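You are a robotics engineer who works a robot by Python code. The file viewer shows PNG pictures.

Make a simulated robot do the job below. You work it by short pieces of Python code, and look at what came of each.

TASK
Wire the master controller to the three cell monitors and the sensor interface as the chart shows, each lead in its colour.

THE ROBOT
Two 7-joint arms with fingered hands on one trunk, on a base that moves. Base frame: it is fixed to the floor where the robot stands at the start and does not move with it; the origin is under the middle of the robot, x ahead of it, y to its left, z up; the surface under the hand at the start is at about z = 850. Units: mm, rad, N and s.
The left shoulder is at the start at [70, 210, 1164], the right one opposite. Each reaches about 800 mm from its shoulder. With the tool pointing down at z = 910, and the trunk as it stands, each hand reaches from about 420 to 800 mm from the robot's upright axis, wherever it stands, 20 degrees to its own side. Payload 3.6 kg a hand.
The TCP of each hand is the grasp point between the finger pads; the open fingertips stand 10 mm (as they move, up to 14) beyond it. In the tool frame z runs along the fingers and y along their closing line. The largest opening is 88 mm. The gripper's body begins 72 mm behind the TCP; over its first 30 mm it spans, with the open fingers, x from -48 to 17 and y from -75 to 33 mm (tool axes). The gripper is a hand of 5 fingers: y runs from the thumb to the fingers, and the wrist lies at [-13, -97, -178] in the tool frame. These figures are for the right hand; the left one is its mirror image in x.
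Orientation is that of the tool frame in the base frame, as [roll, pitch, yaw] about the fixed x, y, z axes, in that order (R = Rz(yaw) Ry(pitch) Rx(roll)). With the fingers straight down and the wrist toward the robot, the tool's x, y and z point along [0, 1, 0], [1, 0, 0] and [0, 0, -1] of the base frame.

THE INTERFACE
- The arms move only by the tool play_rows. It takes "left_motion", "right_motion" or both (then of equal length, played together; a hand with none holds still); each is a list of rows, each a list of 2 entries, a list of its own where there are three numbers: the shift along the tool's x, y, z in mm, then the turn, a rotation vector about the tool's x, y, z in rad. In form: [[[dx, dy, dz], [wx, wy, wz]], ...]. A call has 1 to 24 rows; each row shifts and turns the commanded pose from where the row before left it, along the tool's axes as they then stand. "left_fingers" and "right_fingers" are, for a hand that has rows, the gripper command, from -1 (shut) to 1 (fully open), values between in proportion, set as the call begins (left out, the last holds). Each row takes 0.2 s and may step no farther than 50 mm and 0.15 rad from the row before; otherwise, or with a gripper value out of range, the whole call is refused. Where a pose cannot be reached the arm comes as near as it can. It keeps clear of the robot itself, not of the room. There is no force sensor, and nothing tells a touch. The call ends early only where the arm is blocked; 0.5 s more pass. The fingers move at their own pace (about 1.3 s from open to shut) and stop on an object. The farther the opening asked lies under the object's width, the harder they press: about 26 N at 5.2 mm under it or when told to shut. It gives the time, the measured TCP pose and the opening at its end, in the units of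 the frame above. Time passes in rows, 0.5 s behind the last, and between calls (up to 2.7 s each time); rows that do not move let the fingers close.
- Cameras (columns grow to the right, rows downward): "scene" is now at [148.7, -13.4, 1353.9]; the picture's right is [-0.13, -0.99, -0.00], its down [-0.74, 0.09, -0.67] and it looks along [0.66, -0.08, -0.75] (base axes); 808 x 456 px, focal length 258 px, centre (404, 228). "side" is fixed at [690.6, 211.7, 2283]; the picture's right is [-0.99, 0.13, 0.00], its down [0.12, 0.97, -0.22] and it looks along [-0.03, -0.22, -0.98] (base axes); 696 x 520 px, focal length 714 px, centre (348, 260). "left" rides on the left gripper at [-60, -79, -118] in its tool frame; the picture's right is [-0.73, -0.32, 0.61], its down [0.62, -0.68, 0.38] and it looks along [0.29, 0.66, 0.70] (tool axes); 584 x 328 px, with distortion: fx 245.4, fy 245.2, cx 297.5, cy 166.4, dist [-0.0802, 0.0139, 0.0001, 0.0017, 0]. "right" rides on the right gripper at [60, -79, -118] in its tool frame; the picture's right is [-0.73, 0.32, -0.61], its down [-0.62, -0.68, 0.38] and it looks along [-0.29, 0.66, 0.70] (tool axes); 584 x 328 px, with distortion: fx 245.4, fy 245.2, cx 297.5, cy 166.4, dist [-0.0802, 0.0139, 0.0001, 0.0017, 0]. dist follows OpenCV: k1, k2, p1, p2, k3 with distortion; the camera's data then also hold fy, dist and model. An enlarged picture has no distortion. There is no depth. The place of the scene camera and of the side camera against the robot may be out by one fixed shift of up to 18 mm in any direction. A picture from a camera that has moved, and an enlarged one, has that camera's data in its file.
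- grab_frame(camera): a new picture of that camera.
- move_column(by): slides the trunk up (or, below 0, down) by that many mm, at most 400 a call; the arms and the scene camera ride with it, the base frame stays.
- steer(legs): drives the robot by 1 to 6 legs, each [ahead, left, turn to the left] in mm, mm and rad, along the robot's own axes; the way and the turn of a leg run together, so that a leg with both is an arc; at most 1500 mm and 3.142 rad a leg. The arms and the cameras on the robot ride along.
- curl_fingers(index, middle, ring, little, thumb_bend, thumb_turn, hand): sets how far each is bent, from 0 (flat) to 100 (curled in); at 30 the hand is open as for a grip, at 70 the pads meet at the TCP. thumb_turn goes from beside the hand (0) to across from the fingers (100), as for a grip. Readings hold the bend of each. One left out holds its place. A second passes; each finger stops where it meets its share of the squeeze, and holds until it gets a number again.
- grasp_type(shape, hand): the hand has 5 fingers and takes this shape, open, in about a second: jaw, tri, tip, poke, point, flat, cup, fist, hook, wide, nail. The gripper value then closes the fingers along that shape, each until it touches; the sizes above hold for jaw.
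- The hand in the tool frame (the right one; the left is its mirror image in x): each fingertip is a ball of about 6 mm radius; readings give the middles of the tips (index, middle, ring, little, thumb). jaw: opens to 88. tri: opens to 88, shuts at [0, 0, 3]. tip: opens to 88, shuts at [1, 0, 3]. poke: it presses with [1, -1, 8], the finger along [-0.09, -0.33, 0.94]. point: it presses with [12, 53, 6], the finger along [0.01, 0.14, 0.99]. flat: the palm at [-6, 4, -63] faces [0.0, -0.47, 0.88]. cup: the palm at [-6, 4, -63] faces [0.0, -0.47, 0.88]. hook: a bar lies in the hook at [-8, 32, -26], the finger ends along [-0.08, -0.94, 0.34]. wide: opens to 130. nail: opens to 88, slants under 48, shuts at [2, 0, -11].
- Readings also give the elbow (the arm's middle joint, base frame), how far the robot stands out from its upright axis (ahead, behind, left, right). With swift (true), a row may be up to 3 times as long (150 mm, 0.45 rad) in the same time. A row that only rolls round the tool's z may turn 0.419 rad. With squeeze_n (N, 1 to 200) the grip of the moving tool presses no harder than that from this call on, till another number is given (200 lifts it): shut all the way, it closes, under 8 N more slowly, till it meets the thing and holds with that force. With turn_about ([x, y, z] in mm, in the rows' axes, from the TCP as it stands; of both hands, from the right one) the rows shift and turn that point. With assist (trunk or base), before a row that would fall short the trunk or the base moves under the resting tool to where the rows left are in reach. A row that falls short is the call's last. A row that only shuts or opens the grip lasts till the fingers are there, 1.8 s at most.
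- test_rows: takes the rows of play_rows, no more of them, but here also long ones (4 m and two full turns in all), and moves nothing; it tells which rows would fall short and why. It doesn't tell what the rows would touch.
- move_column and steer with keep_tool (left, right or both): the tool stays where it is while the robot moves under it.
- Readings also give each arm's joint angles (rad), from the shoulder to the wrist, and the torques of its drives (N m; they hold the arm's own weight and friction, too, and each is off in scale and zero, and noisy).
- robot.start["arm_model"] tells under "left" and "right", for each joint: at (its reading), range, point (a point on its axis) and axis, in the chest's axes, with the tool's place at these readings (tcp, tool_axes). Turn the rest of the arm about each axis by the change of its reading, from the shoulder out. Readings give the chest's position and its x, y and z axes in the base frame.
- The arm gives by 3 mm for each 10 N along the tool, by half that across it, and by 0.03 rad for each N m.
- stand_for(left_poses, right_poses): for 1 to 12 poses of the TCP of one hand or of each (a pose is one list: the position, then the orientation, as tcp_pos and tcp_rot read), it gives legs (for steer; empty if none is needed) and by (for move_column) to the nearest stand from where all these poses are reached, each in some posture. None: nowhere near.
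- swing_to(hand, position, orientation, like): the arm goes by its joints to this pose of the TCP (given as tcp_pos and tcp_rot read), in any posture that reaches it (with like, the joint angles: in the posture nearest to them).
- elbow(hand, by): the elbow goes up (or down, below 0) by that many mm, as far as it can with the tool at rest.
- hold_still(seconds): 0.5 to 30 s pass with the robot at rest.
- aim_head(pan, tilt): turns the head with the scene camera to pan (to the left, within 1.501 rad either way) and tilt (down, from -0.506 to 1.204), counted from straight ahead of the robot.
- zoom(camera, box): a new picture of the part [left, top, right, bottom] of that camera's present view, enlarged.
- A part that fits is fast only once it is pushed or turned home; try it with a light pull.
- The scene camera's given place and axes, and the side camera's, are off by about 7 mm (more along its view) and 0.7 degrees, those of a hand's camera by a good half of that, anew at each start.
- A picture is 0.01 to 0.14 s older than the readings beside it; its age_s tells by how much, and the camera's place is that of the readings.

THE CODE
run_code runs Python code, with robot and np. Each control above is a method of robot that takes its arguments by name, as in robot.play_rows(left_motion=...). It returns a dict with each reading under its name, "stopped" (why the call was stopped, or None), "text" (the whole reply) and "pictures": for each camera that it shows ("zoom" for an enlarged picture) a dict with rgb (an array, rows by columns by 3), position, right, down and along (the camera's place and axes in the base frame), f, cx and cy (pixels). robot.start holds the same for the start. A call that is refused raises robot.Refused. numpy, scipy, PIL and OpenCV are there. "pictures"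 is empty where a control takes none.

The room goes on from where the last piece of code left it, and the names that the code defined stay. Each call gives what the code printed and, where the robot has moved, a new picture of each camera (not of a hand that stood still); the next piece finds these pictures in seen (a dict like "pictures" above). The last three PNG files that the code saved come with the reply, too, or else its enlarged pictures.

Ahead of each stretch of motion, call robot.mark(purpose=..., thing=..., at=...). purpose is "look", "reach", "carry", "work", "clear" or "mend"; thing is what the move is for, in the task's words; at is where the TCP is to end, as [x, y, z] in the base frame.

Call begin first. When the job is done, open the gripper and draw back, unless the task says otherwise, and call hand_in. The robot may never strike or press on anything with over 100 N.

Request:
begin()

```text
The code runs in /workdir/runs/start0.
clock: 0.0
left_tcp_pos: [500.1, 44.1, 1141.0]
left_tcp_rot: [-3.14, -0.002, 1.572]
left_finger_gap: 87.8
left_shape: jaw
left_bend: [30.0, 30.0, 30.0, 30.0, 30.0, 97.0]
left_fingertips: [[-4.9, 49.4, 2.2], [9.3, 50.5, 3.3], [23.4, 49.5, 0.1], [35.7, 48.2, -16.3], [-0.7, -50.7, 1.2]]
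left_joint angles: [2.145, 0.515, -1.726, 1.901, 1.447, -1.412, 1.4]
left_joint torques: [12.21, 0.09, 5.49, -3.18, -0.56, 0.12, 0.15]
left_elbow: [308.5, 335.2, 1312.1]
right_tcp_pos: [470.1, -316.2, 1184.0]
right_tcp_rot: [3.142, 0.0, 1.571]
right_finger_gap: 87.6
right_shape: jaw
right_bend: [30.0, 30.0, 30.0, 30.0, 30.0, 97.0]
right_fingertips: [[5.3, 49.2, 1.8], [-8.8, 50.1, 3.3], [-23.4, 49.9, -0.5], [-36.4, 47.7, -15.4], [-0.4, -50.3, 1.2]]
right_joint angles: [-0.082, 2.143, 0.415, 1.974, 1.84, -1.061, 0.653]
right_joint torques: [6.13, 6.91, 4.67, -4.19, -0.06, 0.41, 0.11]
right_elbow: [111.6, -463.6, 1337.9]
trunk travel left (down, up): [-700.0, 240.0]
robot x, y, heading: [-0.8, -0.1, -0.0]
stands out: [564.0, 267.0, 398.0, 541.0]
chest position: [2.5, 0.4, 1164.6]
chest axes: [[1.0, 0.0, -0.0024], [0.0, 1.0, 0.0009], [0.0024, -0.0009, 1.0]]
head pan, tilt: [-0.127, 0.838]
at 0 s; pictures: scene, right, left, side
```

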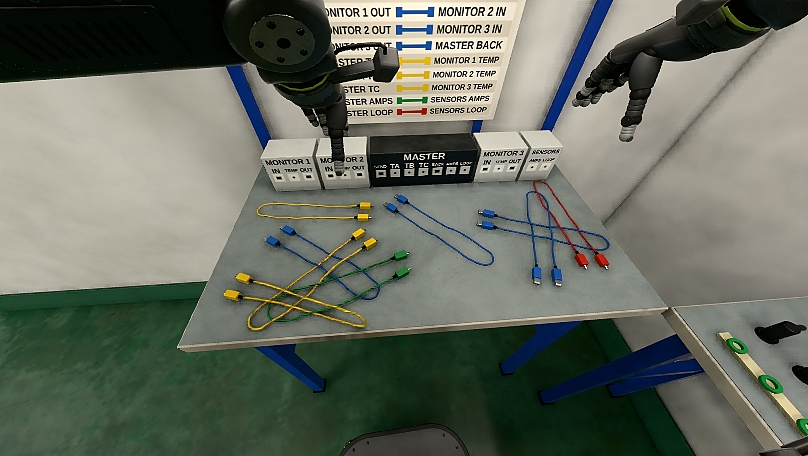

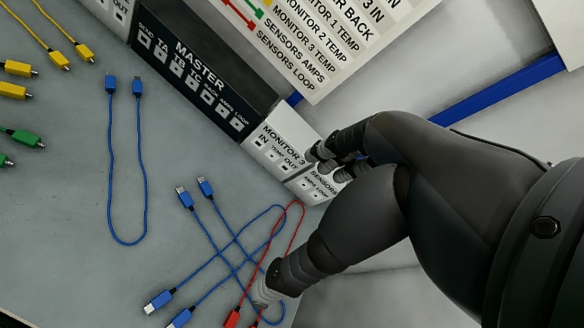

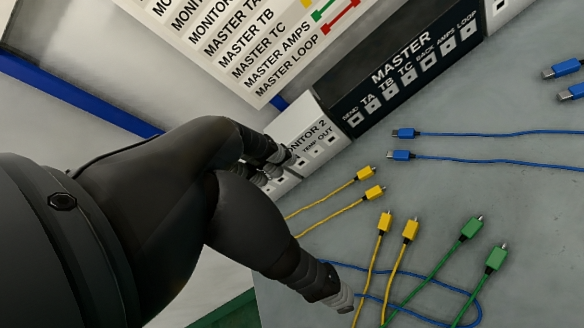

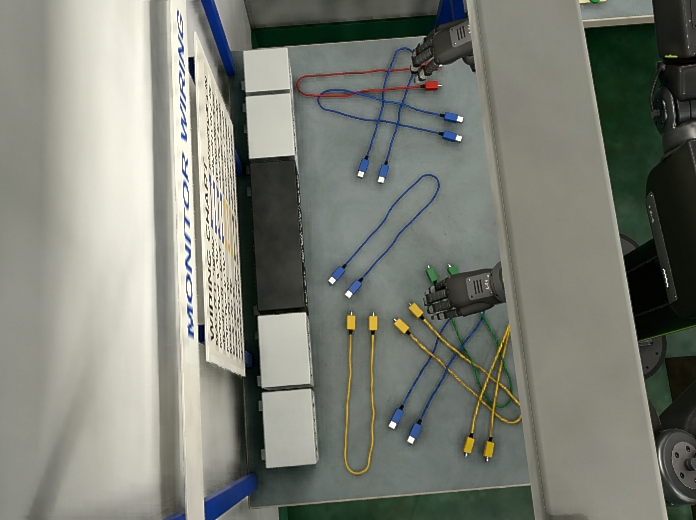

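```python
from PIL import Image
import cv2, json
print(robot.start.keys())
for k,v in robot.start['pictures'].items():
    print(k,{a:b for a,b in v.items() if a!='rgb'})
print(robot.start['arm_model'])
def sv(p,name):
    Image.fromarray(np.asarray(p['rgb']).astype(np.uint8)).save(name)
def zoom(cam,box,name=None):
    r=robot.zoom(camera=cam,box=box)
    p=r['pictures']['zoom']
    if name: sv(p,name)
    return p
z1=zoom('scene',[300,0,540,135],'a.png')
z2=zoom('left',[60,0,380,180],'b.png')
z3=zoom('scene',[250,110,420,206],'c.png')
print({a:b for a,b in z1.items() if a!='rgb'}, z1['rgb'].shape)
```

```text
dict_keys(['stopped', 'text', 'clock', 'left_tcp_pos', 'left_tcp_rot', 'left_finger_gap', 'left_shape', 'left_bend', 'left_fingertips', 'left_joint angles', 'left_joint torques', 'left_elbow', 'right_tcp_pos', 'right_tcp_rot', 'right_finger_gap', 'right_shape', 'right_bend', 'right_fingertips', 'right_joint angles', 'right_joint torques', 'right_elbow', 'trunk travel left (down, up)', 'robot x, y, heading', 'stands out', 'chest position', 'chest axes', 'head pan, tilt', 'pictures', 'arm_model'])
scene {'position': array([ 148.7,  -13.4, 1353.9]), 'right': array([-1.269e-01, -9.919e-01, -6.000e-04]), 'down': array([-0.7392,  0.0949, -0.6667]), 'along': array([ 0.6614, -0.0842, -0.7453]), 'f': 258.0, 'cx': 404.0, 'cy': 228.0, 'age_s': 0.024}
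right {'position': array([ 390.8, -256.5, 1301.4]), 'right': array([ 0.3251, -0.7255,  0.6067]), 'down': array([-0.6805, -0.6249, -0.3827]), 'along': array([ 0.6567, -0.2885, -0.6967]), 'f': 245.4, 'cx': 297.5, 'cy': 166.4, 'fy': 245.2, 'dist': array([-0.0802,  0.0139,  0.0001,  0.0017,  0.    ]), 'model': 'radial', 'age_s': 0.025}
left {'position': array([ 421.7,  -13.2, 1259.4]), 'right': array([-0.3234, -0.7249, -0.6082]), 'down': array([-0.6813,  0.6244, -0.382 ]), 'along': array([ 0.6567,  0.2909, -0.6959]), 'f': 245.4, 'cx': 297.5, 'cy': 166.4, 'fy': 245.2, 'dist': array([-0.0802,  0.0139,  0.0001,  0.0017,  0.    ]), 'model': 'radial', 'age_s': 0.045}
side {'position': array([ 690.6,  211.7, 2283. ]), 'right': array([-0.9921,  0.1254,  0.    ]), 'down': array([ 0.1223,  0.9677, -0.2203]), 'along': array([-0.0276, -0.2186, -0.9754]), 'f': 714.3, 'cx': 348.0, 'cy': 260.0, 'age_s': 0.065}
{'left': {'at': [2.14414, 0.51522, -1.72631, 1.89979, 1.44705, -1.41197, 1.39993], 'range': [[-1.15192, 2.96706], [-0.40143, 2.56563], [-2.56563, 2.56563], [0.03491, 2.51327], [-2.86234, 2.86234], [-1.41372, 1.41372], [-3.00197, 3.00197]], 'point': [[67.3, 143.4, 0.2], [67.3, 211.3, 0.1], [134.4, 256.7, 43.7], [305.5, 337.6, 149.3], [351.7, 252.4, 161.3], [397.3, 59.8, 156.5], [430.6, 59.8, 112.7]], 'axis': [[0.0, -1.0, 0.0009], [-0.5445, 0.0007, 0.8388], [-0.7299, -0.4932, -0.4733], [0.4739, 0.134, -0.8703], [-0.2304, 0.9728, 0.0243], [-0.7849, -0.171, -0.5955], [-0.6044, -0.0006, 0.7967]], 'slides': [False, False, False, False, False, False, False], 'tcp': [494.8, 47.3, -21.0], 'tool_axes': [[-0.0012, 1.0, -0.0002], [1.0, 0.0012, 0.0032], [0.0032, -0.0002, -1.0]]}, 'right': {'at': [-0.08221, 2.14326, 0.41486, 1.97362, 1.83905, -1.06186, 0.65206], 'range': [[-1.15192, 2.96706], [-0.40143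, 2.56563], [-2.56563, 2.56563], [0.03491, 2.51327], [-2.86234, 2.86234], [-1.41372, 1.41372], [-3.00197, 3.00197]], 'point': [[67.3, -141.3, 0.4], [67.3, -209.3, 0.5], [71.2, -286.6, 50.3], [107.9, -460.6, 174.1], [198.7, -431.2, 194.5], [366.5, -326.2, 200.7], [399.7, -326.2, 156.9]], 'axis': [[0.0, -1.0, 0.0009], [-0.9968, 0.0001, 0.0798], [0.0432, -0.8401, 0.5407], [-0.3404, 0.4965, 0.7985], [0.8472, 0.5304, 0.0313], [0.4836, -0.7942, 0.368], [0.6049, -0.0006, -0.7963]], 'slides': [False, False, False, False, False, False, False], 'tcp': [464.0, -313.7, 23.2], 'tool_axes': [[-0.0005, 1.0, -0.0011], [1.0, 0.0005, 0.0039], [0.0039, -0.0011, -1.0]]}}
{'position': array([ 148.7,  -13.4, 1353.9]), 'right': array([-1.269e-01, -9.919e-01, -6.000e-04]), 'down': array([-0.7392,  0.0949, -0.6667]), 'along': array([ 0.6614, -0.0842, -0.7453]), 'f': 868.6, 'cx': 350.1, 'cy': 767.6, 'age_s': 0.024} (456, 808, 3)
at 0 s; pictures: a.png, b.png, c.png
```

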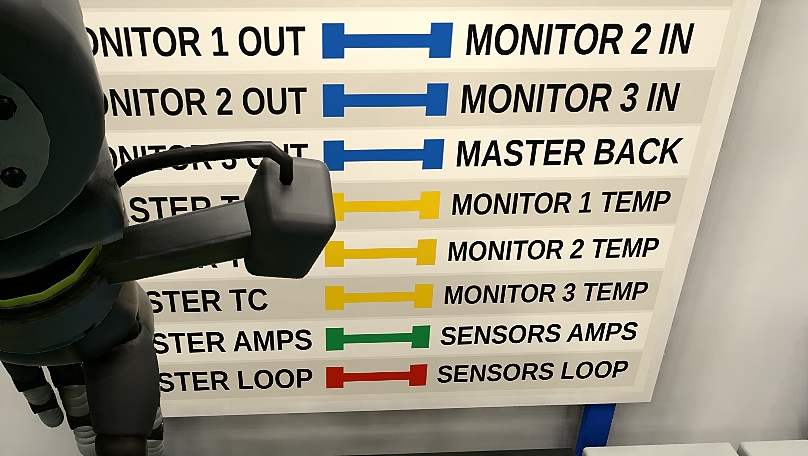

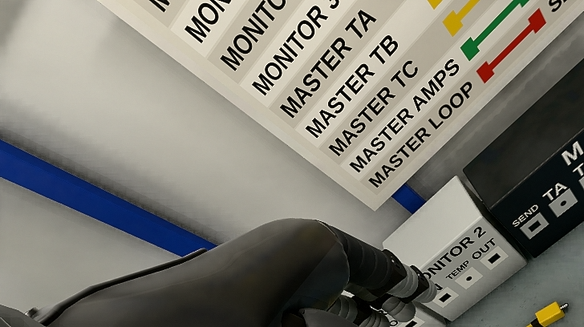

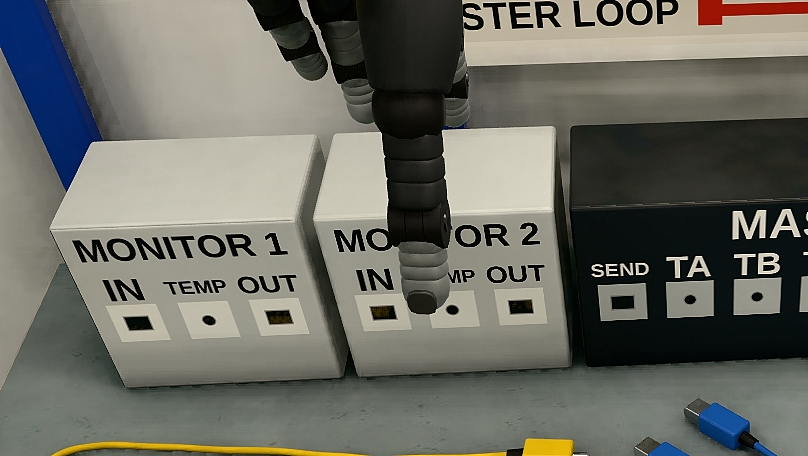

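```python
z1=zoom('side',[150,20,290,400],'a.png')
z2=zoom('scene',[360,120,490,194],'b.png')
z3=zoom('scene',[460,120,590,194],'c.png')
```

```text
at 0 s; pictures: a.png, b.png, c.png
```

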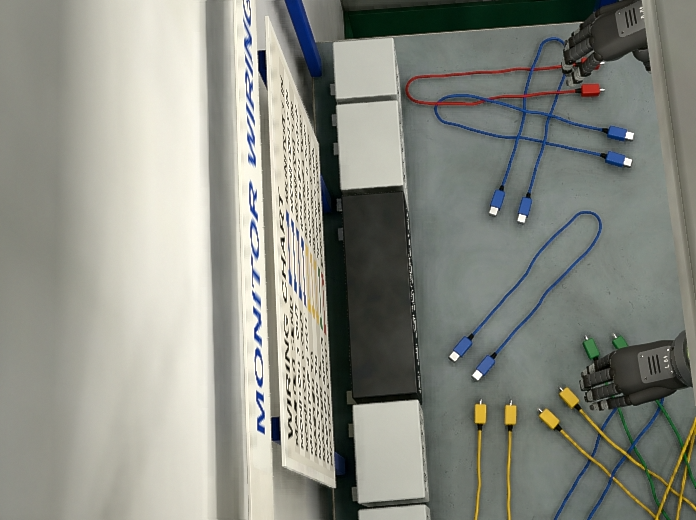

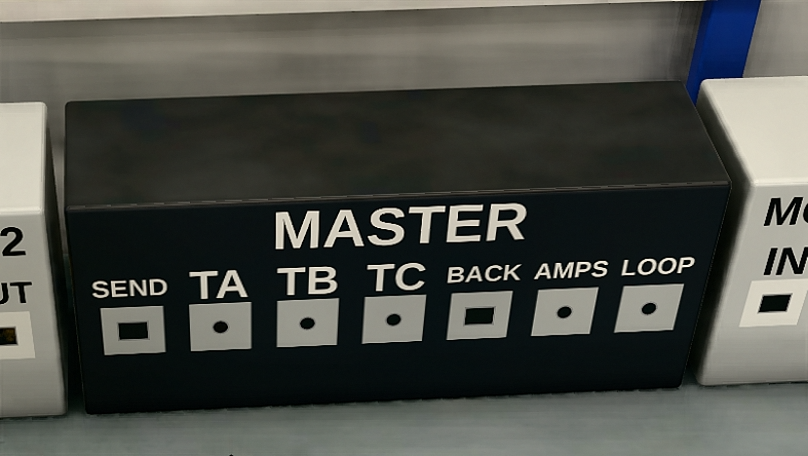

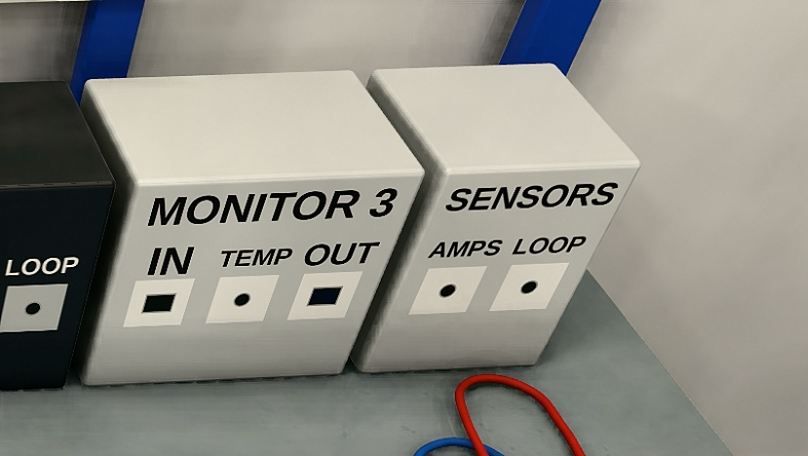

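```python
z1=zoom('scene',[210,185,430,340],'a.png')
z2=zoom('scene',[440,170,640,300],'b.png')
z3=zoom('left',[340,110,520,290],'c.png')
```

```text
at 0 s; pictures: a.png, b.png, c.png
```

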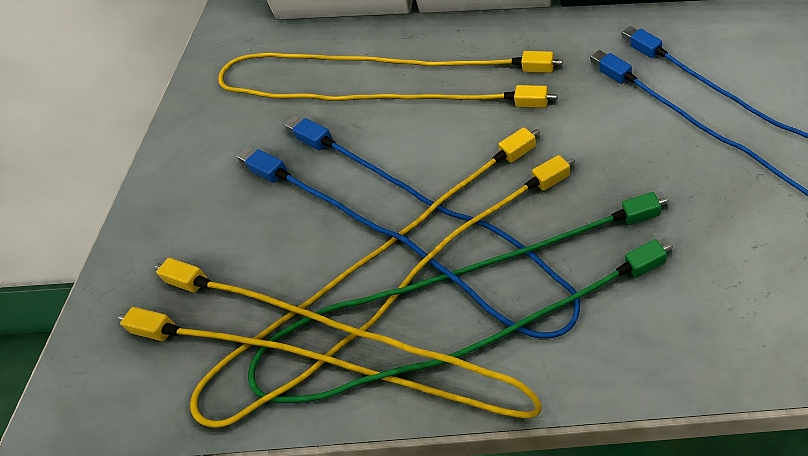

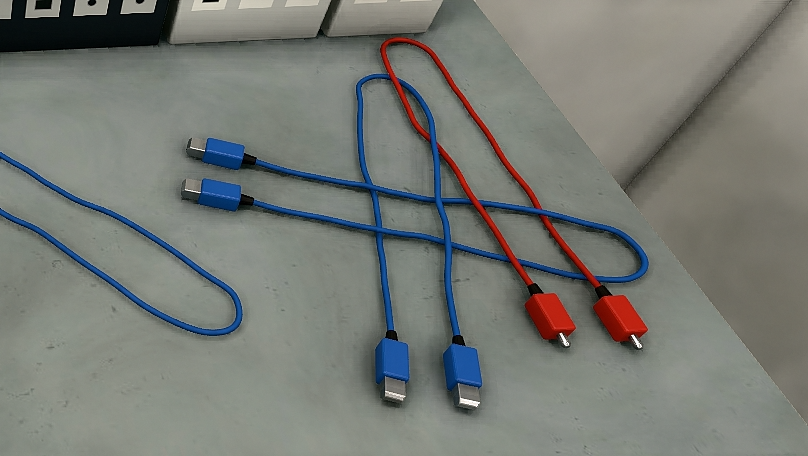

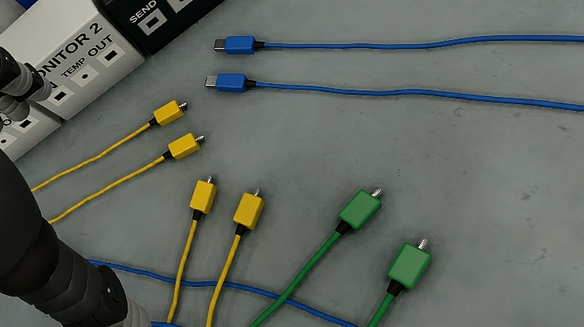

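```python
S=robot.start['pictures']
def ray(p,u,v):
    x=(u-p['cx'])/p['f']; y=(v-p['cy'])/p.get('fy',p['f'])
    if 'dist' in p and p['dist'] is not None:
        K=np.array([[p['f'],0,p['cx']],[0,p.get('fy',p['f']),p['cy']],[0,0,1]])
        x,y=cv2.undistortPoints(np.array([[[u,v]]],float),K,np.array(p['dist'],float))[0,0]
    d=np.array(p['right'])*x+np.array(p['down'])*y+np.array(p['along'])
    return np.array(p['position'],float), d/np.linalg.norm(d)
def onz(p,u,v,z):
    o,d=ray(p,u,v); return o+d*(z-o[2])/d[2]
def onx(p,u,v,x):
    o,d=ray(p,u,v); return o+d*(x-o[0])/d[0]
def proj(p,P):
    P=np.asarray(P,float); q=P-np.array(p['position'])
    x=q@np.array(p['right']); y=q@np.array(p['down']); z=q@np.array(p['along'])
    x=x/z;y=y/z
    if 'dist' in p and p['dist'] is not None:
        k1,k2,p1,p2,k3=p['dist']; r2=x*x+y*y; s=1+k1*r2+k2*r2*r2+k3*r2**3
        x,y=x*s+2*p1*x*y+p2*(r2+2*x*x), y*s+p1*(r2+2*y*y)+2*p2*x*y
    return np.stack([p['cx']+p['f']*x,p['cy']+p.get('fy',p['f'])*y],-1)
def tri(obs):
    A=np.zeros((3,3));b=np.zeros(3);rs=[]
    for p,u,v in obs:
        o,d=ray(p,u,v);M=np.eye(3)-np.outer(d,d);A+=M;b+=M@o;rs.append((o,M))
    X=np.linalg.solve(A,b)
    return X,[round(float(np.linalg.norm(M@(X-o))),1) for o,M in rs]
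np.set_printoptions(precision=2,suppress=True,linewidth=160)
ims=[]
for y0 in [40,120,200,280]:
    ims.append(zoom('side',[160,y0,160+120,y0+90]))
# mosaic
W=np.zeros((2000,800,3),np.uint8)
us,vs=np.meshgrid(np.linspace(185,255,700),np.linspace(40,370,1400))
p0=S['side']
out=np.zeros((1400,700,3),np.uint8)
for p in ims:
    U=((us-p0['cx'])/p0['f']*p['f']+p['cx']).astype(np.float32);V=((vs-p0['cy'])/p0['f']*p['f']+p['cy']).astype(np.float32)
    m=(U>1)&(U<694)&(V>1)&(V<518)
    r=cv2.remap(np.asarray(p['rgb']),U,V,cv2.INTER_CUBIC)
    out[m]=r[m]
Image.fromarray(np.rot90(out,-1)).save('a.png')
```

```text
at 0 s; pictures: a.png
```

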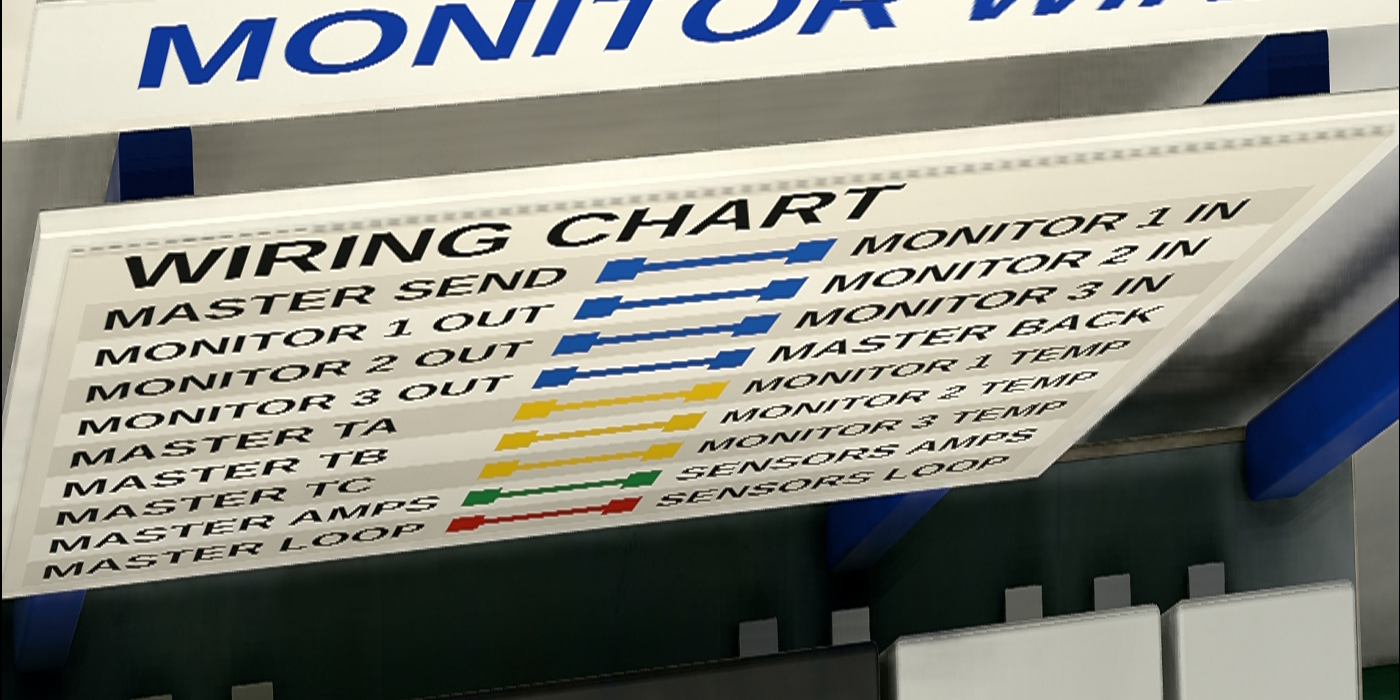

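```python
def up(p,s): 
    return cv2.resize(np.asarray(p['rgb']),None,fx=s,fy=s,interpolation=cv2.INTER_CUBIC)
z1=zoom('right',[120,275,217,328]); Image.fromarray(up(z1,2)).save('a.png')
z2=zoom('left',[300,110,397,165]); Image.fromarray(up(z2,2)).save('b.png')
z3=zoom('scene',[510,240,630,308]); Image.fromarray(up(z3,1.6)).save('c.png')
```

```text
at 0 s; pictures: a.png, b.png, c.png
```

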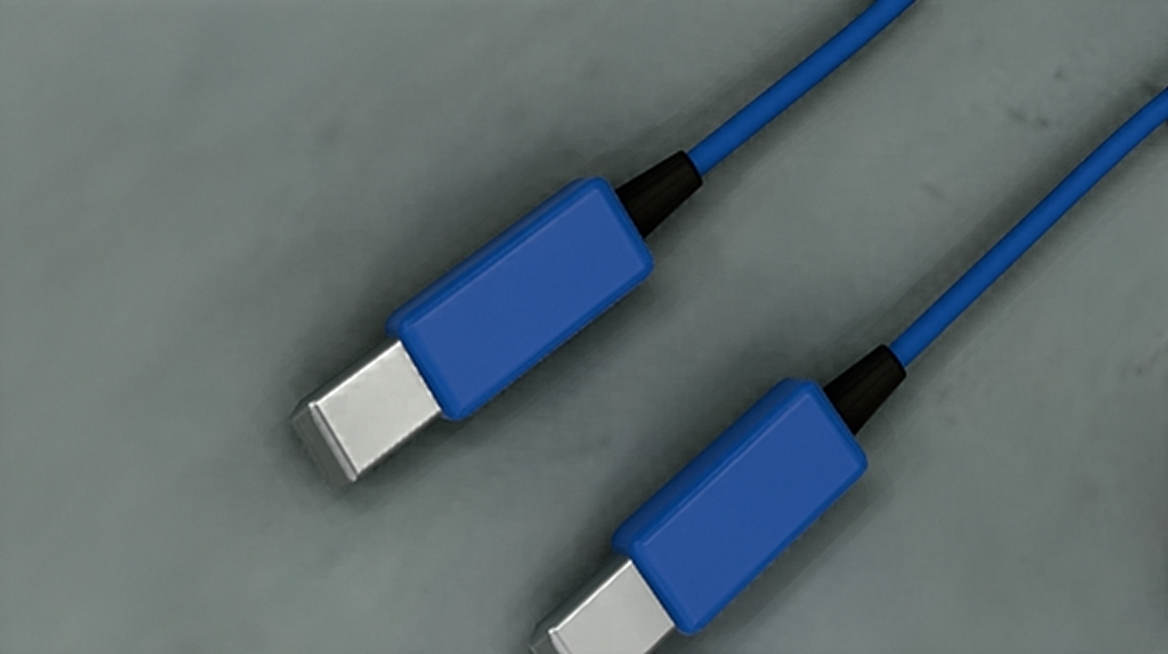

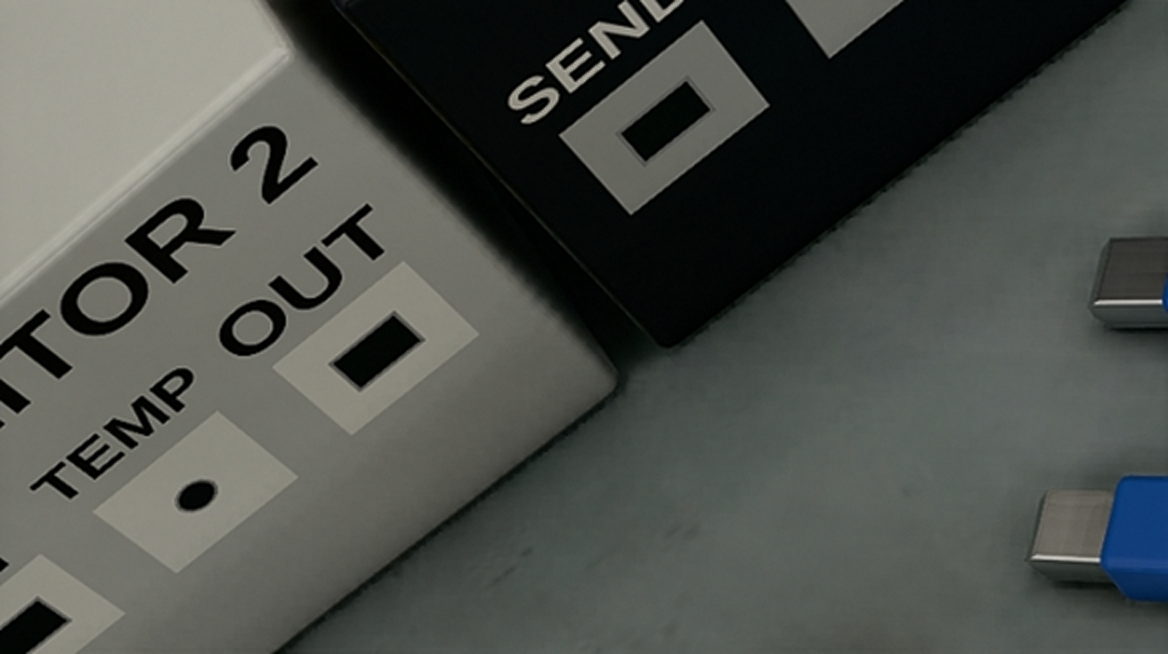

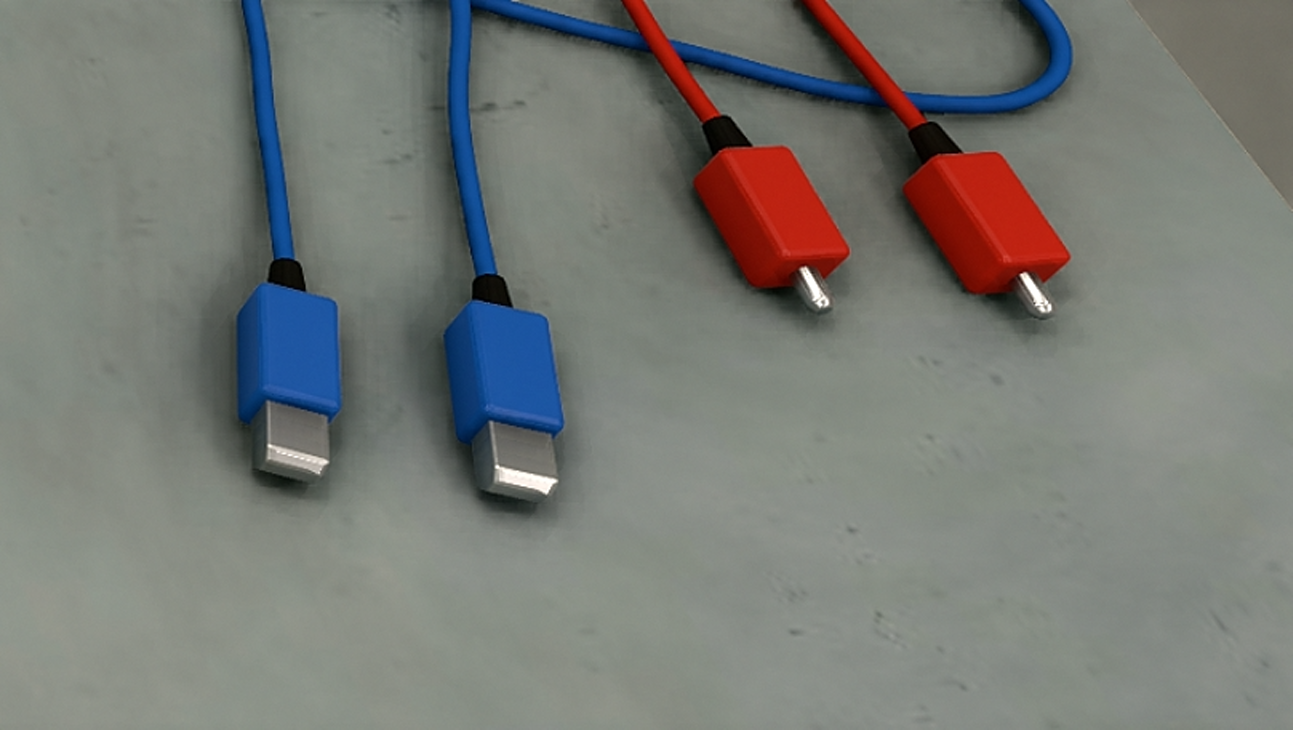

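```python
import time
t=time.time()
def tiles(cam,box,zf=5.0):
    W,H={'scene':(808,456),'side':(696,520),'left':(584,328),'right':(584,328)}[cam]
    w,h=W/zf,H/zf
    nx=max(1,int(np.ceil((box[2]-box[0]-w)/(w*0.9)))+1); ny=max(1,int(np.ceil((box[3]-box[1]-h)/(h*0.9)))+1)
    out=[]
    for y in np.linspace(box[1],max(box[1],box[3]-h),ny):
        for x in np.linspace(box[0],max(box[0],box[2]-w),nx):
            x=min(max(x,0),W-w);y_=min(max(y,0),H-h)
            out.append(zoom(cam,[float(x),float(y_),float(x+w),float(y_+h)]))
    return out
T0={}
T0['scene']=tiles('scene',[170,120,680,360],5)
print(time.time()-t)
T0['side']=tiles('side',[235,35,535,510],4)
T0['left']=tiles('left',[240,0,584,328],5)
T0['right']=tiles('right',[0,0,360,328],5)
print({k:len(v) for k,v in T0.items()},time.time()-t)
print(tri([(S['scene'],395,173),(S['left'],372,105),(S['right'],162,54)]))
print(tri([(S['scene'],381,173),(S['left'],355,120),(S['right'],145,39)]))
print(tri([(S['scene'],466,169),(S['left'],467,30),(S['right'],237,123)]))
print(tri([(S['scene'],402,199),(S['left'],406,133),(S['right'],137,88),(S['side'],339,273)]))
print({a:b for a,b in T0['left'][0].items() if a!='rgb'})
```

```text
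18.0092716217041
{'scene': 12, 'side': 8, 'left': 24, 'right': 24} 76.11975574493408
(array([752.21, -59.66, 908.17]), [5.9, 6.8, 1.1])
(array([749.82, -19.93, 911.78]), [6.8, 8.5, 2.3])
(array([ 738.73, -256.52,  911.81]), [11.8, 10.4, 1.8])
(array([673.96, -73.45, 879.52]), [2.1, 10.1, 3.8, 5.3])
{'position': array([ 421.7,  -13.2, 1259.4]), 'right': array([-0.32, -0.72, -0.61]), 'down': array([-0.68,  0.62, -0.38]), 'along': array([ 0.66,  0.29, -0.7 ]), 'f': 1124.1, 'cx': 288.9, 'cy': 795.9, 'age_s': 0.045}
at 0 s; pictures: 083_zoom.png, 084_zoom.png, 085_zoom.png
```

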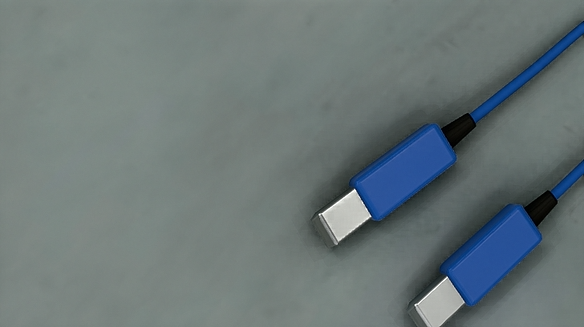

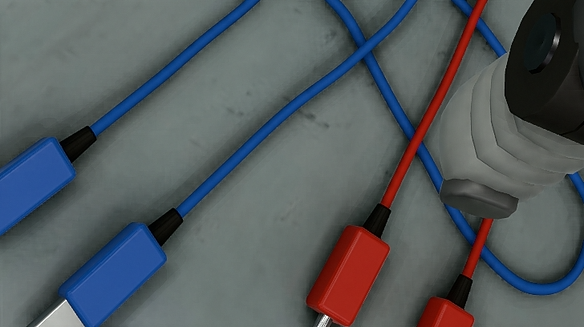

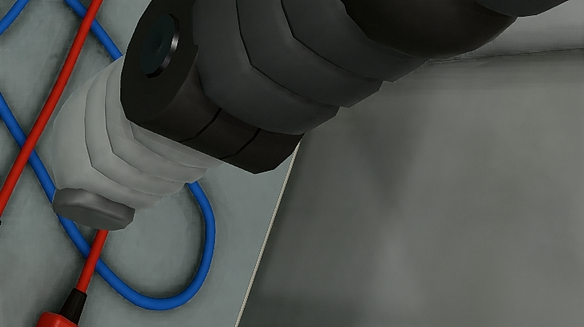

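```python
def render(pics,P):
    # P: HxWx3 world points
    out=np.zeros(P.shape[:2]+(3,),np.uint8); best=np.zeros(P.shape[:2])-1
    for p in pics:
        uv=proj(p,P).astype(np.float32); h,w=np.asarray(p['rgb']).shape[:2]
        zz=(P-np.array(p['position']))@np.array(p['along'])
        marg=np.minimum(np.minimum(uv[...,0],w-uv[...,0]),np.minimum(uv[...,1],h-uv[...,1]))
        sc=np.where((marg>1)&(zz>0),p['f']+np.minimum(marg,100)*0.1*p['f']/100,-1)
        m=sc>best
        if m.any():
            r=cv2.remap(np.asarray(p['rgb']),uv[...,0]-0.5,uv[...,1]-0.5,cv2.INTER_CUBIC)
            out[m]=r[m];best[m]=sc[m]
    return out
def wallgrid(x,y0,y1,z0,z1,s):
    ys,zs=np.meshgrid(y0-(np.arange(int((y0-y1)*s)))/s, z1-(np.arange(int((z1-z0)*s)))/s)
    return np.stack([np.full_like(ys,x),ys,zs],-1)
def topgrid(z,x0,x1,y0,y1,s):
    # up=+x, left=+y ; y0>y1
    ys,xs=np.meshgrid(y0-(np.arange(int((y0-y1)*s)))/s, x1-(np.arange(int((x1-x0)*s)))/s)
    return np.stack([xs,ys,np.full_like(ys,z)],-1)
G=wallgrid(750,280,-580,840,990,2)
ims=[render(T0[c]+[S[c]],G) for c in ['scene','left','right']]
Image.fromarray(np.vstack(ims)).save('a.png')
G=topgrid(865,300,850,330,-600,1.5)
Image.fromarray(render(T0['scene']+[S['scene']],G)).save('b.png')
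Image.fromarray(render(T0['side']+[S['side']],G)).save('c.png')
```

```text
at 0 s; pictures: a.png, b.png, c.png
```

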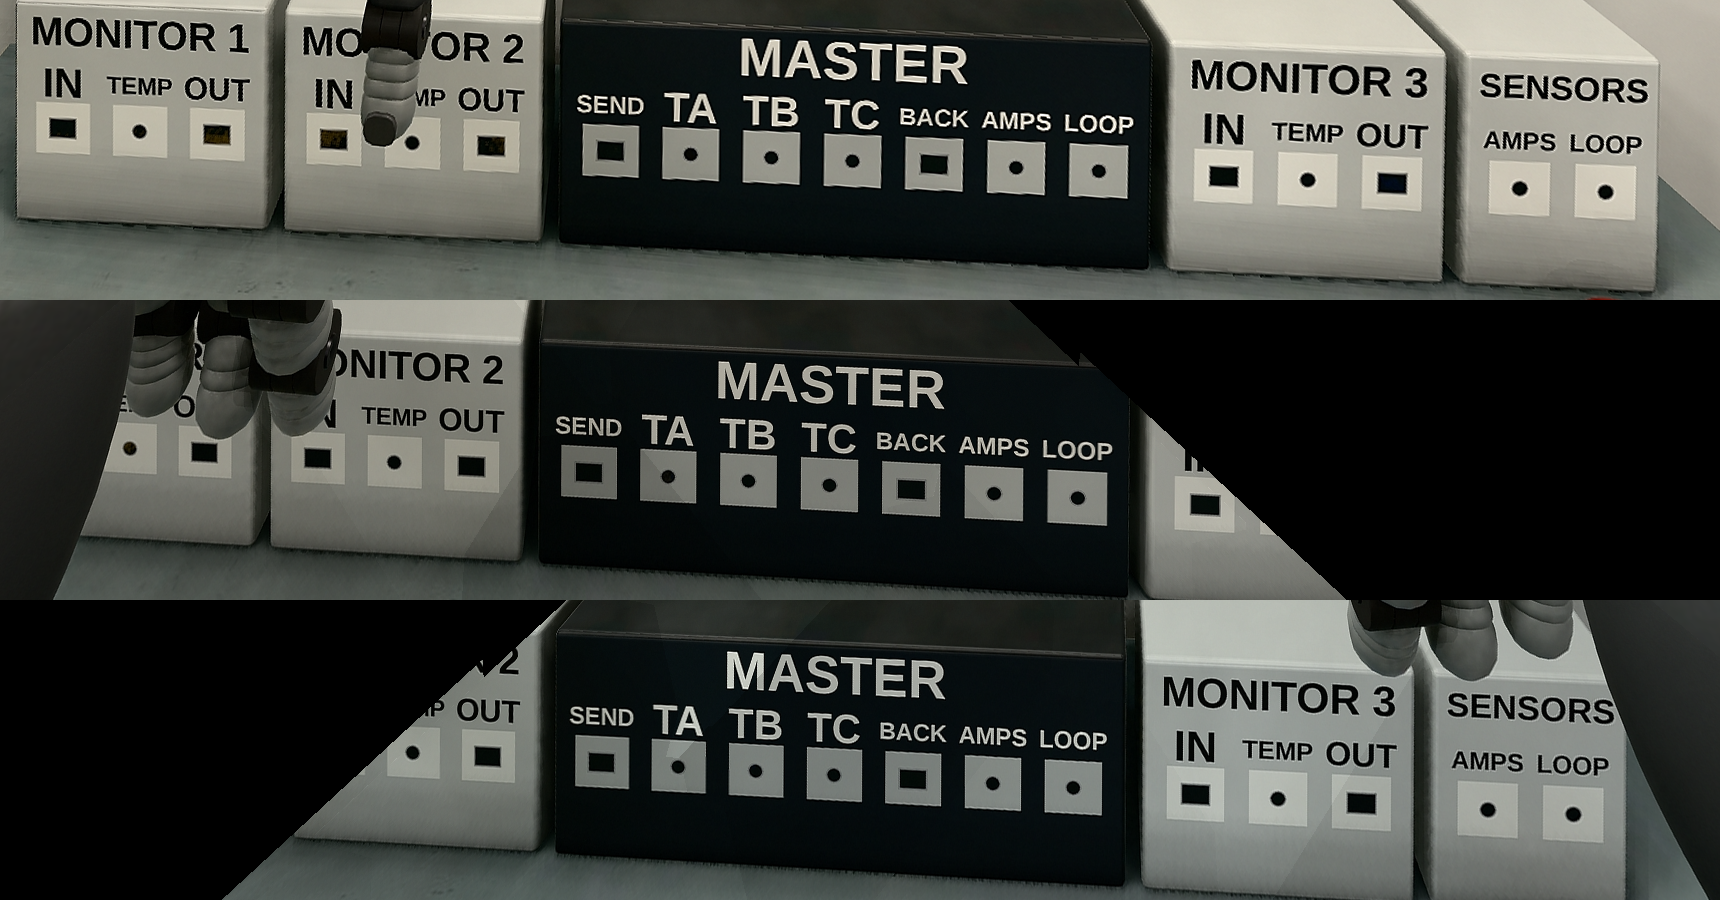

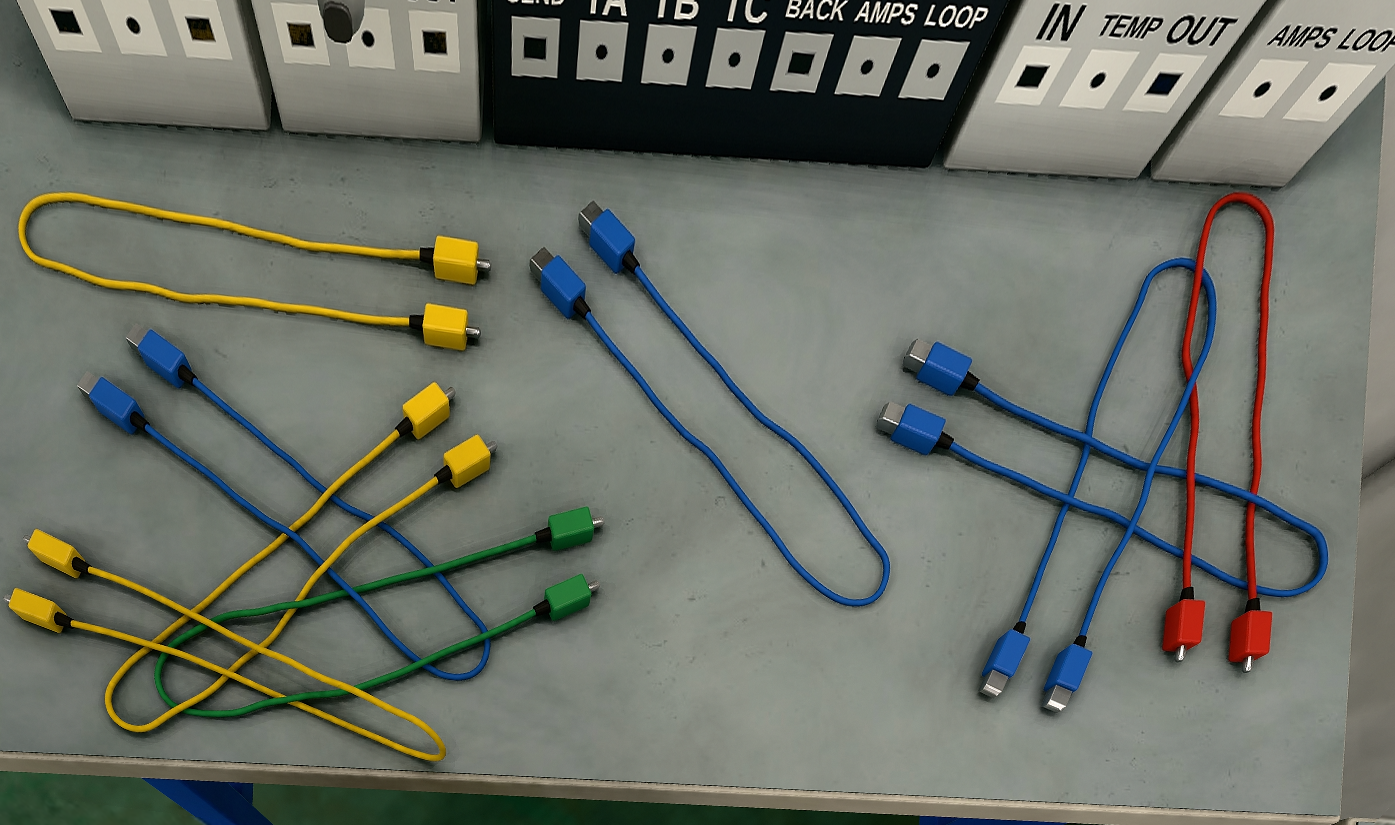

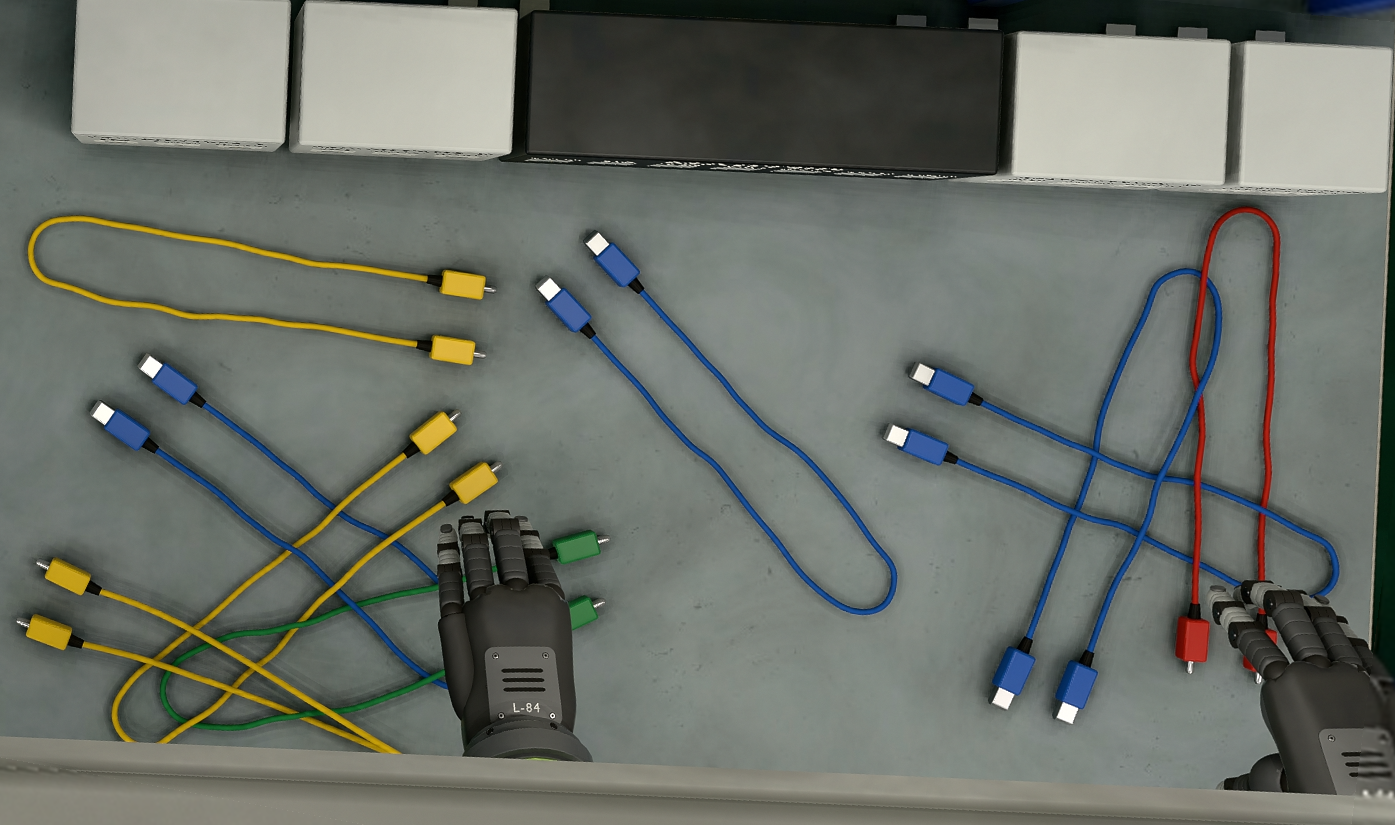

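```python
from scipy import ndimage as ndi
from scipy.optimize import least_squares
from scipy.spatial.transform import Rotation as Rot
names=['M1IN','M1T','M1OUT','M2IN','M2T','M2OUT','SEND','TA','TB','TC','BACK','AMPS','LOOP','M3IN','M3T','M3OUT','SA','SL']
guess={'scene':dict(zip(names,[(62,128),(139,131),(216,135),(333,139),(412,142),(491,146),(610,151),(690,154),(771,157),(852,161),(934,164),(1016,167),(1099,171),(1223,176),(1307,180),(1392,183),(1520,188),(1606,192)])),
'left':dict(zip(names[1:14],[(129,149),(204,153),(318,158),(394,162),(471,166),(589,172),(668,177),(748,181),(829,185),(911,189),(994,193),(1077,198),(1205,205)])),
'right':dict(zip(names[4:],[(412,153),(488,157),(601,162),(678,167),(755,171),(833,175),(913,179),(992,183),(1073,188),(1195,194),(1278,199),(1361,203),(1488,210),(1573,214)]))}
def blob_center(im,c,r):
    g=im.astype(float).mean(2)
    yy,xx=np.mgrid[:g.shape[0],:g.shape[1]]
    c=np.array(c,float)
    for it in range(3):
        d=np.maximum(abs(xx-c[0]),abs(yy-c[1]))
        ring=(d>r*0.9)&(d<r); bg=np.median(g[ring]); fg=np.percentile(g[d<r*0.25],30)
        m=(g<bg-0.3*(bg-fg))&(d<r)
        m=ndi.binary_fill_holes(m)
        lab,n=ndi.label(m); k=lab[int(round(c[1])),int(round(c[0]))]
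        if k==0: return None
        m=lab==k
        c=np.array([xx[m].mean(),yy[m].mean()])
    return c,m
OBS0={}
for cam,gd in guess.items():
    for n,(u,v) in gd.items():
        y=280-u/2; z=990-v/2; s=8
        G=wallgrid(750,y+16,y-16,z-16,z+16,s); im=render(T0[cam],G)
        c,m=blob_center(im,(16*s,16*s),10.5*s)
        P=np.array([750,y+16-c[0]/s,z+16-c[1]/s])
        OBS0[cam,n]=P
        if cam=='scene' or n in('TA','SEND'): print(cam,n,P,m.any(0).sum()/s,m.any(1).sum()/s)
for n in names:
    o=[]
    for cam in ['left','right']:
        if (cam,n) in OBS0: o.append((S[cam],*proj(S[cam],OBS0[cam,n])))
    if len(o)==2: print(n,tri(o))
```

```text
scene M1IN [750.   248.83 926.06] 13.625 11.0
scene M1T [750.   210.46 924.45] 7.375 7.25
scene M1OUT [750.   171.76 922.84] 13.875 10.625
scene M2IN [750.   113.32 920.46] 14.0 11.125
scene M2T [750.    74.13 918.8 ] 7.75 7.25
scene M2OUT [750.    34.61 917.2 ] 14.125 10.75
scene SEND [750.   -25.02 914.69] 13.625 10.375
scene TA [750.   -65.09 913.03] 7.25 6.75
scene TB [ 750.   -105.4   911.36] 7.25 6.75
scene TC [ 750.   -145.97  909.68] 7.375 6.75
scene BACK [ 750.   -186.81  908.02] 14.25 10.875
scene AMPS [ 750.   -227.84  906.35] 7.5 6.875
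scene LOOP [ 750.   -269.19  904.64] 7.25 6.875
scene M3IN [ 750.   -331.71  902.  ] 15.25 10.75
scene M3T [ 750.   -373.66  900.24] 8.125 7.375
scene M3OUT [ 750.   -415.94  898.52] 15.375 11.25
scene SA [ 750.   -479.67  895.92] 8.25 7.625
scene SL [ 750.   -522.6   894.14] 8.125 7.625
left SEND [750.   -14.2  903.93] 13.25 10.0
left TA [750.   -53.81 901.85] 7.5 7.125
right SEND [750.   -20.49 908.99] 13.0 10.25
right TA [750.   -58.83 906.76] 6.875 6.875
M2T (array([762.41,  86.47, 898.12]), [1.6, 1.6])
M2OUT (array([760.79,  46.22, 897.82]), [1.7, 1.7])
SEND (array([758.35, -14.16, 897.36]), [1.7, 1.7])
TA (array([756.76, -54.43, 896.9 ]), [1.6, 1.6])
TB (array([755.01, -94.82, 896.7 ]), [1.7, 1.7])
TC (array([ 753.32, -135.17,  896.41]), [1.7, 1.7])
BACK (array([ 751.67, -175.55,  896.14]), [1.7, 1.7])
AMPS (array([ 750.09, -216.02,  895.83]), [1.7, 1.7])
LOOP (array([ 748.35, -256.4 ,  895.6 ]), [1.7, 1.7])
M3IN (array([ 745.8 , -317.04,  895.14]), [1.8, 1.8])
at 0 s; pictures: none, as the robot has not moved
```

```python
def vcam(p,C,half=35,s=8,upv=None):
    o=np.array(p['position'],float); a=np.asarray(C,float)-o; D=np.linalg.norm(a); a/=D
    if upv is None: r=np.array(p['right'],float)
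    else: r=np.cross(a,upv)
    r=r-a*(r@a); r/=np.linalg.norm(r); d=np.cross(a,r)
    n=int(2*half*s)
    return dict(position=o,right=r,down=d,along=a,f=D*s,cx=n/2,cy=n/2,n=n,s=s)
def vrender(pics,v):
    n=v['n']; uu,vv=np.meshgrid(np.arange(n)+0.5,np.arange(n)+0.5)
    P=v['position']+500*(v['along']+((uu-v['cx'])/v['f'])[...,None]*v['right']+((vv-v['cy'])/v['f'])[...,None]*v['down'])
    v=dict(v); v['rgb']=render(pics,P); return v
def cmask(im,col):
    im=cv2.GaussianBlur(im,(0,0),1.0).astype(float)+1; R,G,B=im[...,0],im[...,1],im[...,2]
    if col=='B': sc=(B-R)/(B+R+20); th=0.27
    if col=='Y': sc=(np.minimum(R,G*1.2)-B)/(R+B+20); th=0.33
    if col=='G': sc=(G-R)/(G+R+20); th=0.22
    if col=='R': sc=(R-G)/(R+G+20); th=0.28
    return sc>th
def bodymask(v,col,c=None):
    m=cmask(v['rgb'],col)
    k=int(v['s']*5.5)|1
    core=cv2.morphologyEx(m.astype(np.uint8),cv2.MORPH_OPEN,cv2.getStructuringElement(cv2.MORPH_ELLIPSE,(k,k)))
    lab,n=ndi.label(core)
    if n==0: return None
    c=(v['n']/2,v['n']/2) if c is None else c
    cs=np.array(ndi.center_of_mass(core,lab,range(1,n+1)))[:,::-1]
    i=np.argmin(np.linalg.norm(cs-c,axis=1))+1
    k2=int(v['s']*2.5)|1
    return m&(cv2.dilate((lab==i).astype(np.uint8),cv2.getStructuringElement(cv2.MORPH_ELLIPSE,(k2,k2)))>0)
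# guesses from side top view (px at 1.5/mm)
pg={'Y1a':(463,284,-96),'Y1b':(452,350,-96),'B1a':(175,384,52),'B1b':(126,430,52),'Y2a':(433,432,-50),'Y2b':(474,482,-52),'Ga':(576,547,-75),'Gb':(575,612,-70),
'Y3a':(68,576,66),'Y3b':(48,631,72),'B2a':(617,265,40),'B2b':(569,311,40),'B3a':(951,387,63),'B3b':(926,447,68),'B4a':(1015,670,158),'B4b':(1077,686,163),'Ra':(1191,639,178),'Rb':(1258,648,178)}
V0={};rows=[]
for cam in ['side','scene','left','right']:
    row=[]
    for n,(u,v,a) in pg.items():
        C=np.array([850-v/1.5,330-u/1.5,865.])
        C=C+{'side':[0,0,0],'scene':[13,4,0],'left':[3,8,0],'right':[3,8,0]}[cam]
        vc=vrender(T0[cam],vcam(S[cam],C,32,6))
        m=bodymask(vc,n[0]); vc['mask']=m; V0[cam,n]=vc
        im=vc['rgb'].copy()
        if m is not None:
            cs,_=cv2.findContours(m.astype(np.uint8),cv2.RETR_EXTERNAL,cv2.CHAIN_APPROX_NONE); cv2.drawContours(im,cs,-1,(255,0,255),2)
        im=cv2.resize(im,(190,190),interpolation=cv2.INTER_AREA); cv2.putText(im,cam+n,(2,14),0,0.5,(255,255,255),1)
        row.append(im)
    rows+= [np.hstack(row[:9]),np.hstack(row[9:])]
Image.fromarray(np.vstack(rows[:4])).save('a.png');Image.fromarray(np.vstack(rows[4:])).save('b.png')
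```

```text
at 0 s; pictures: a.png, b.png
```

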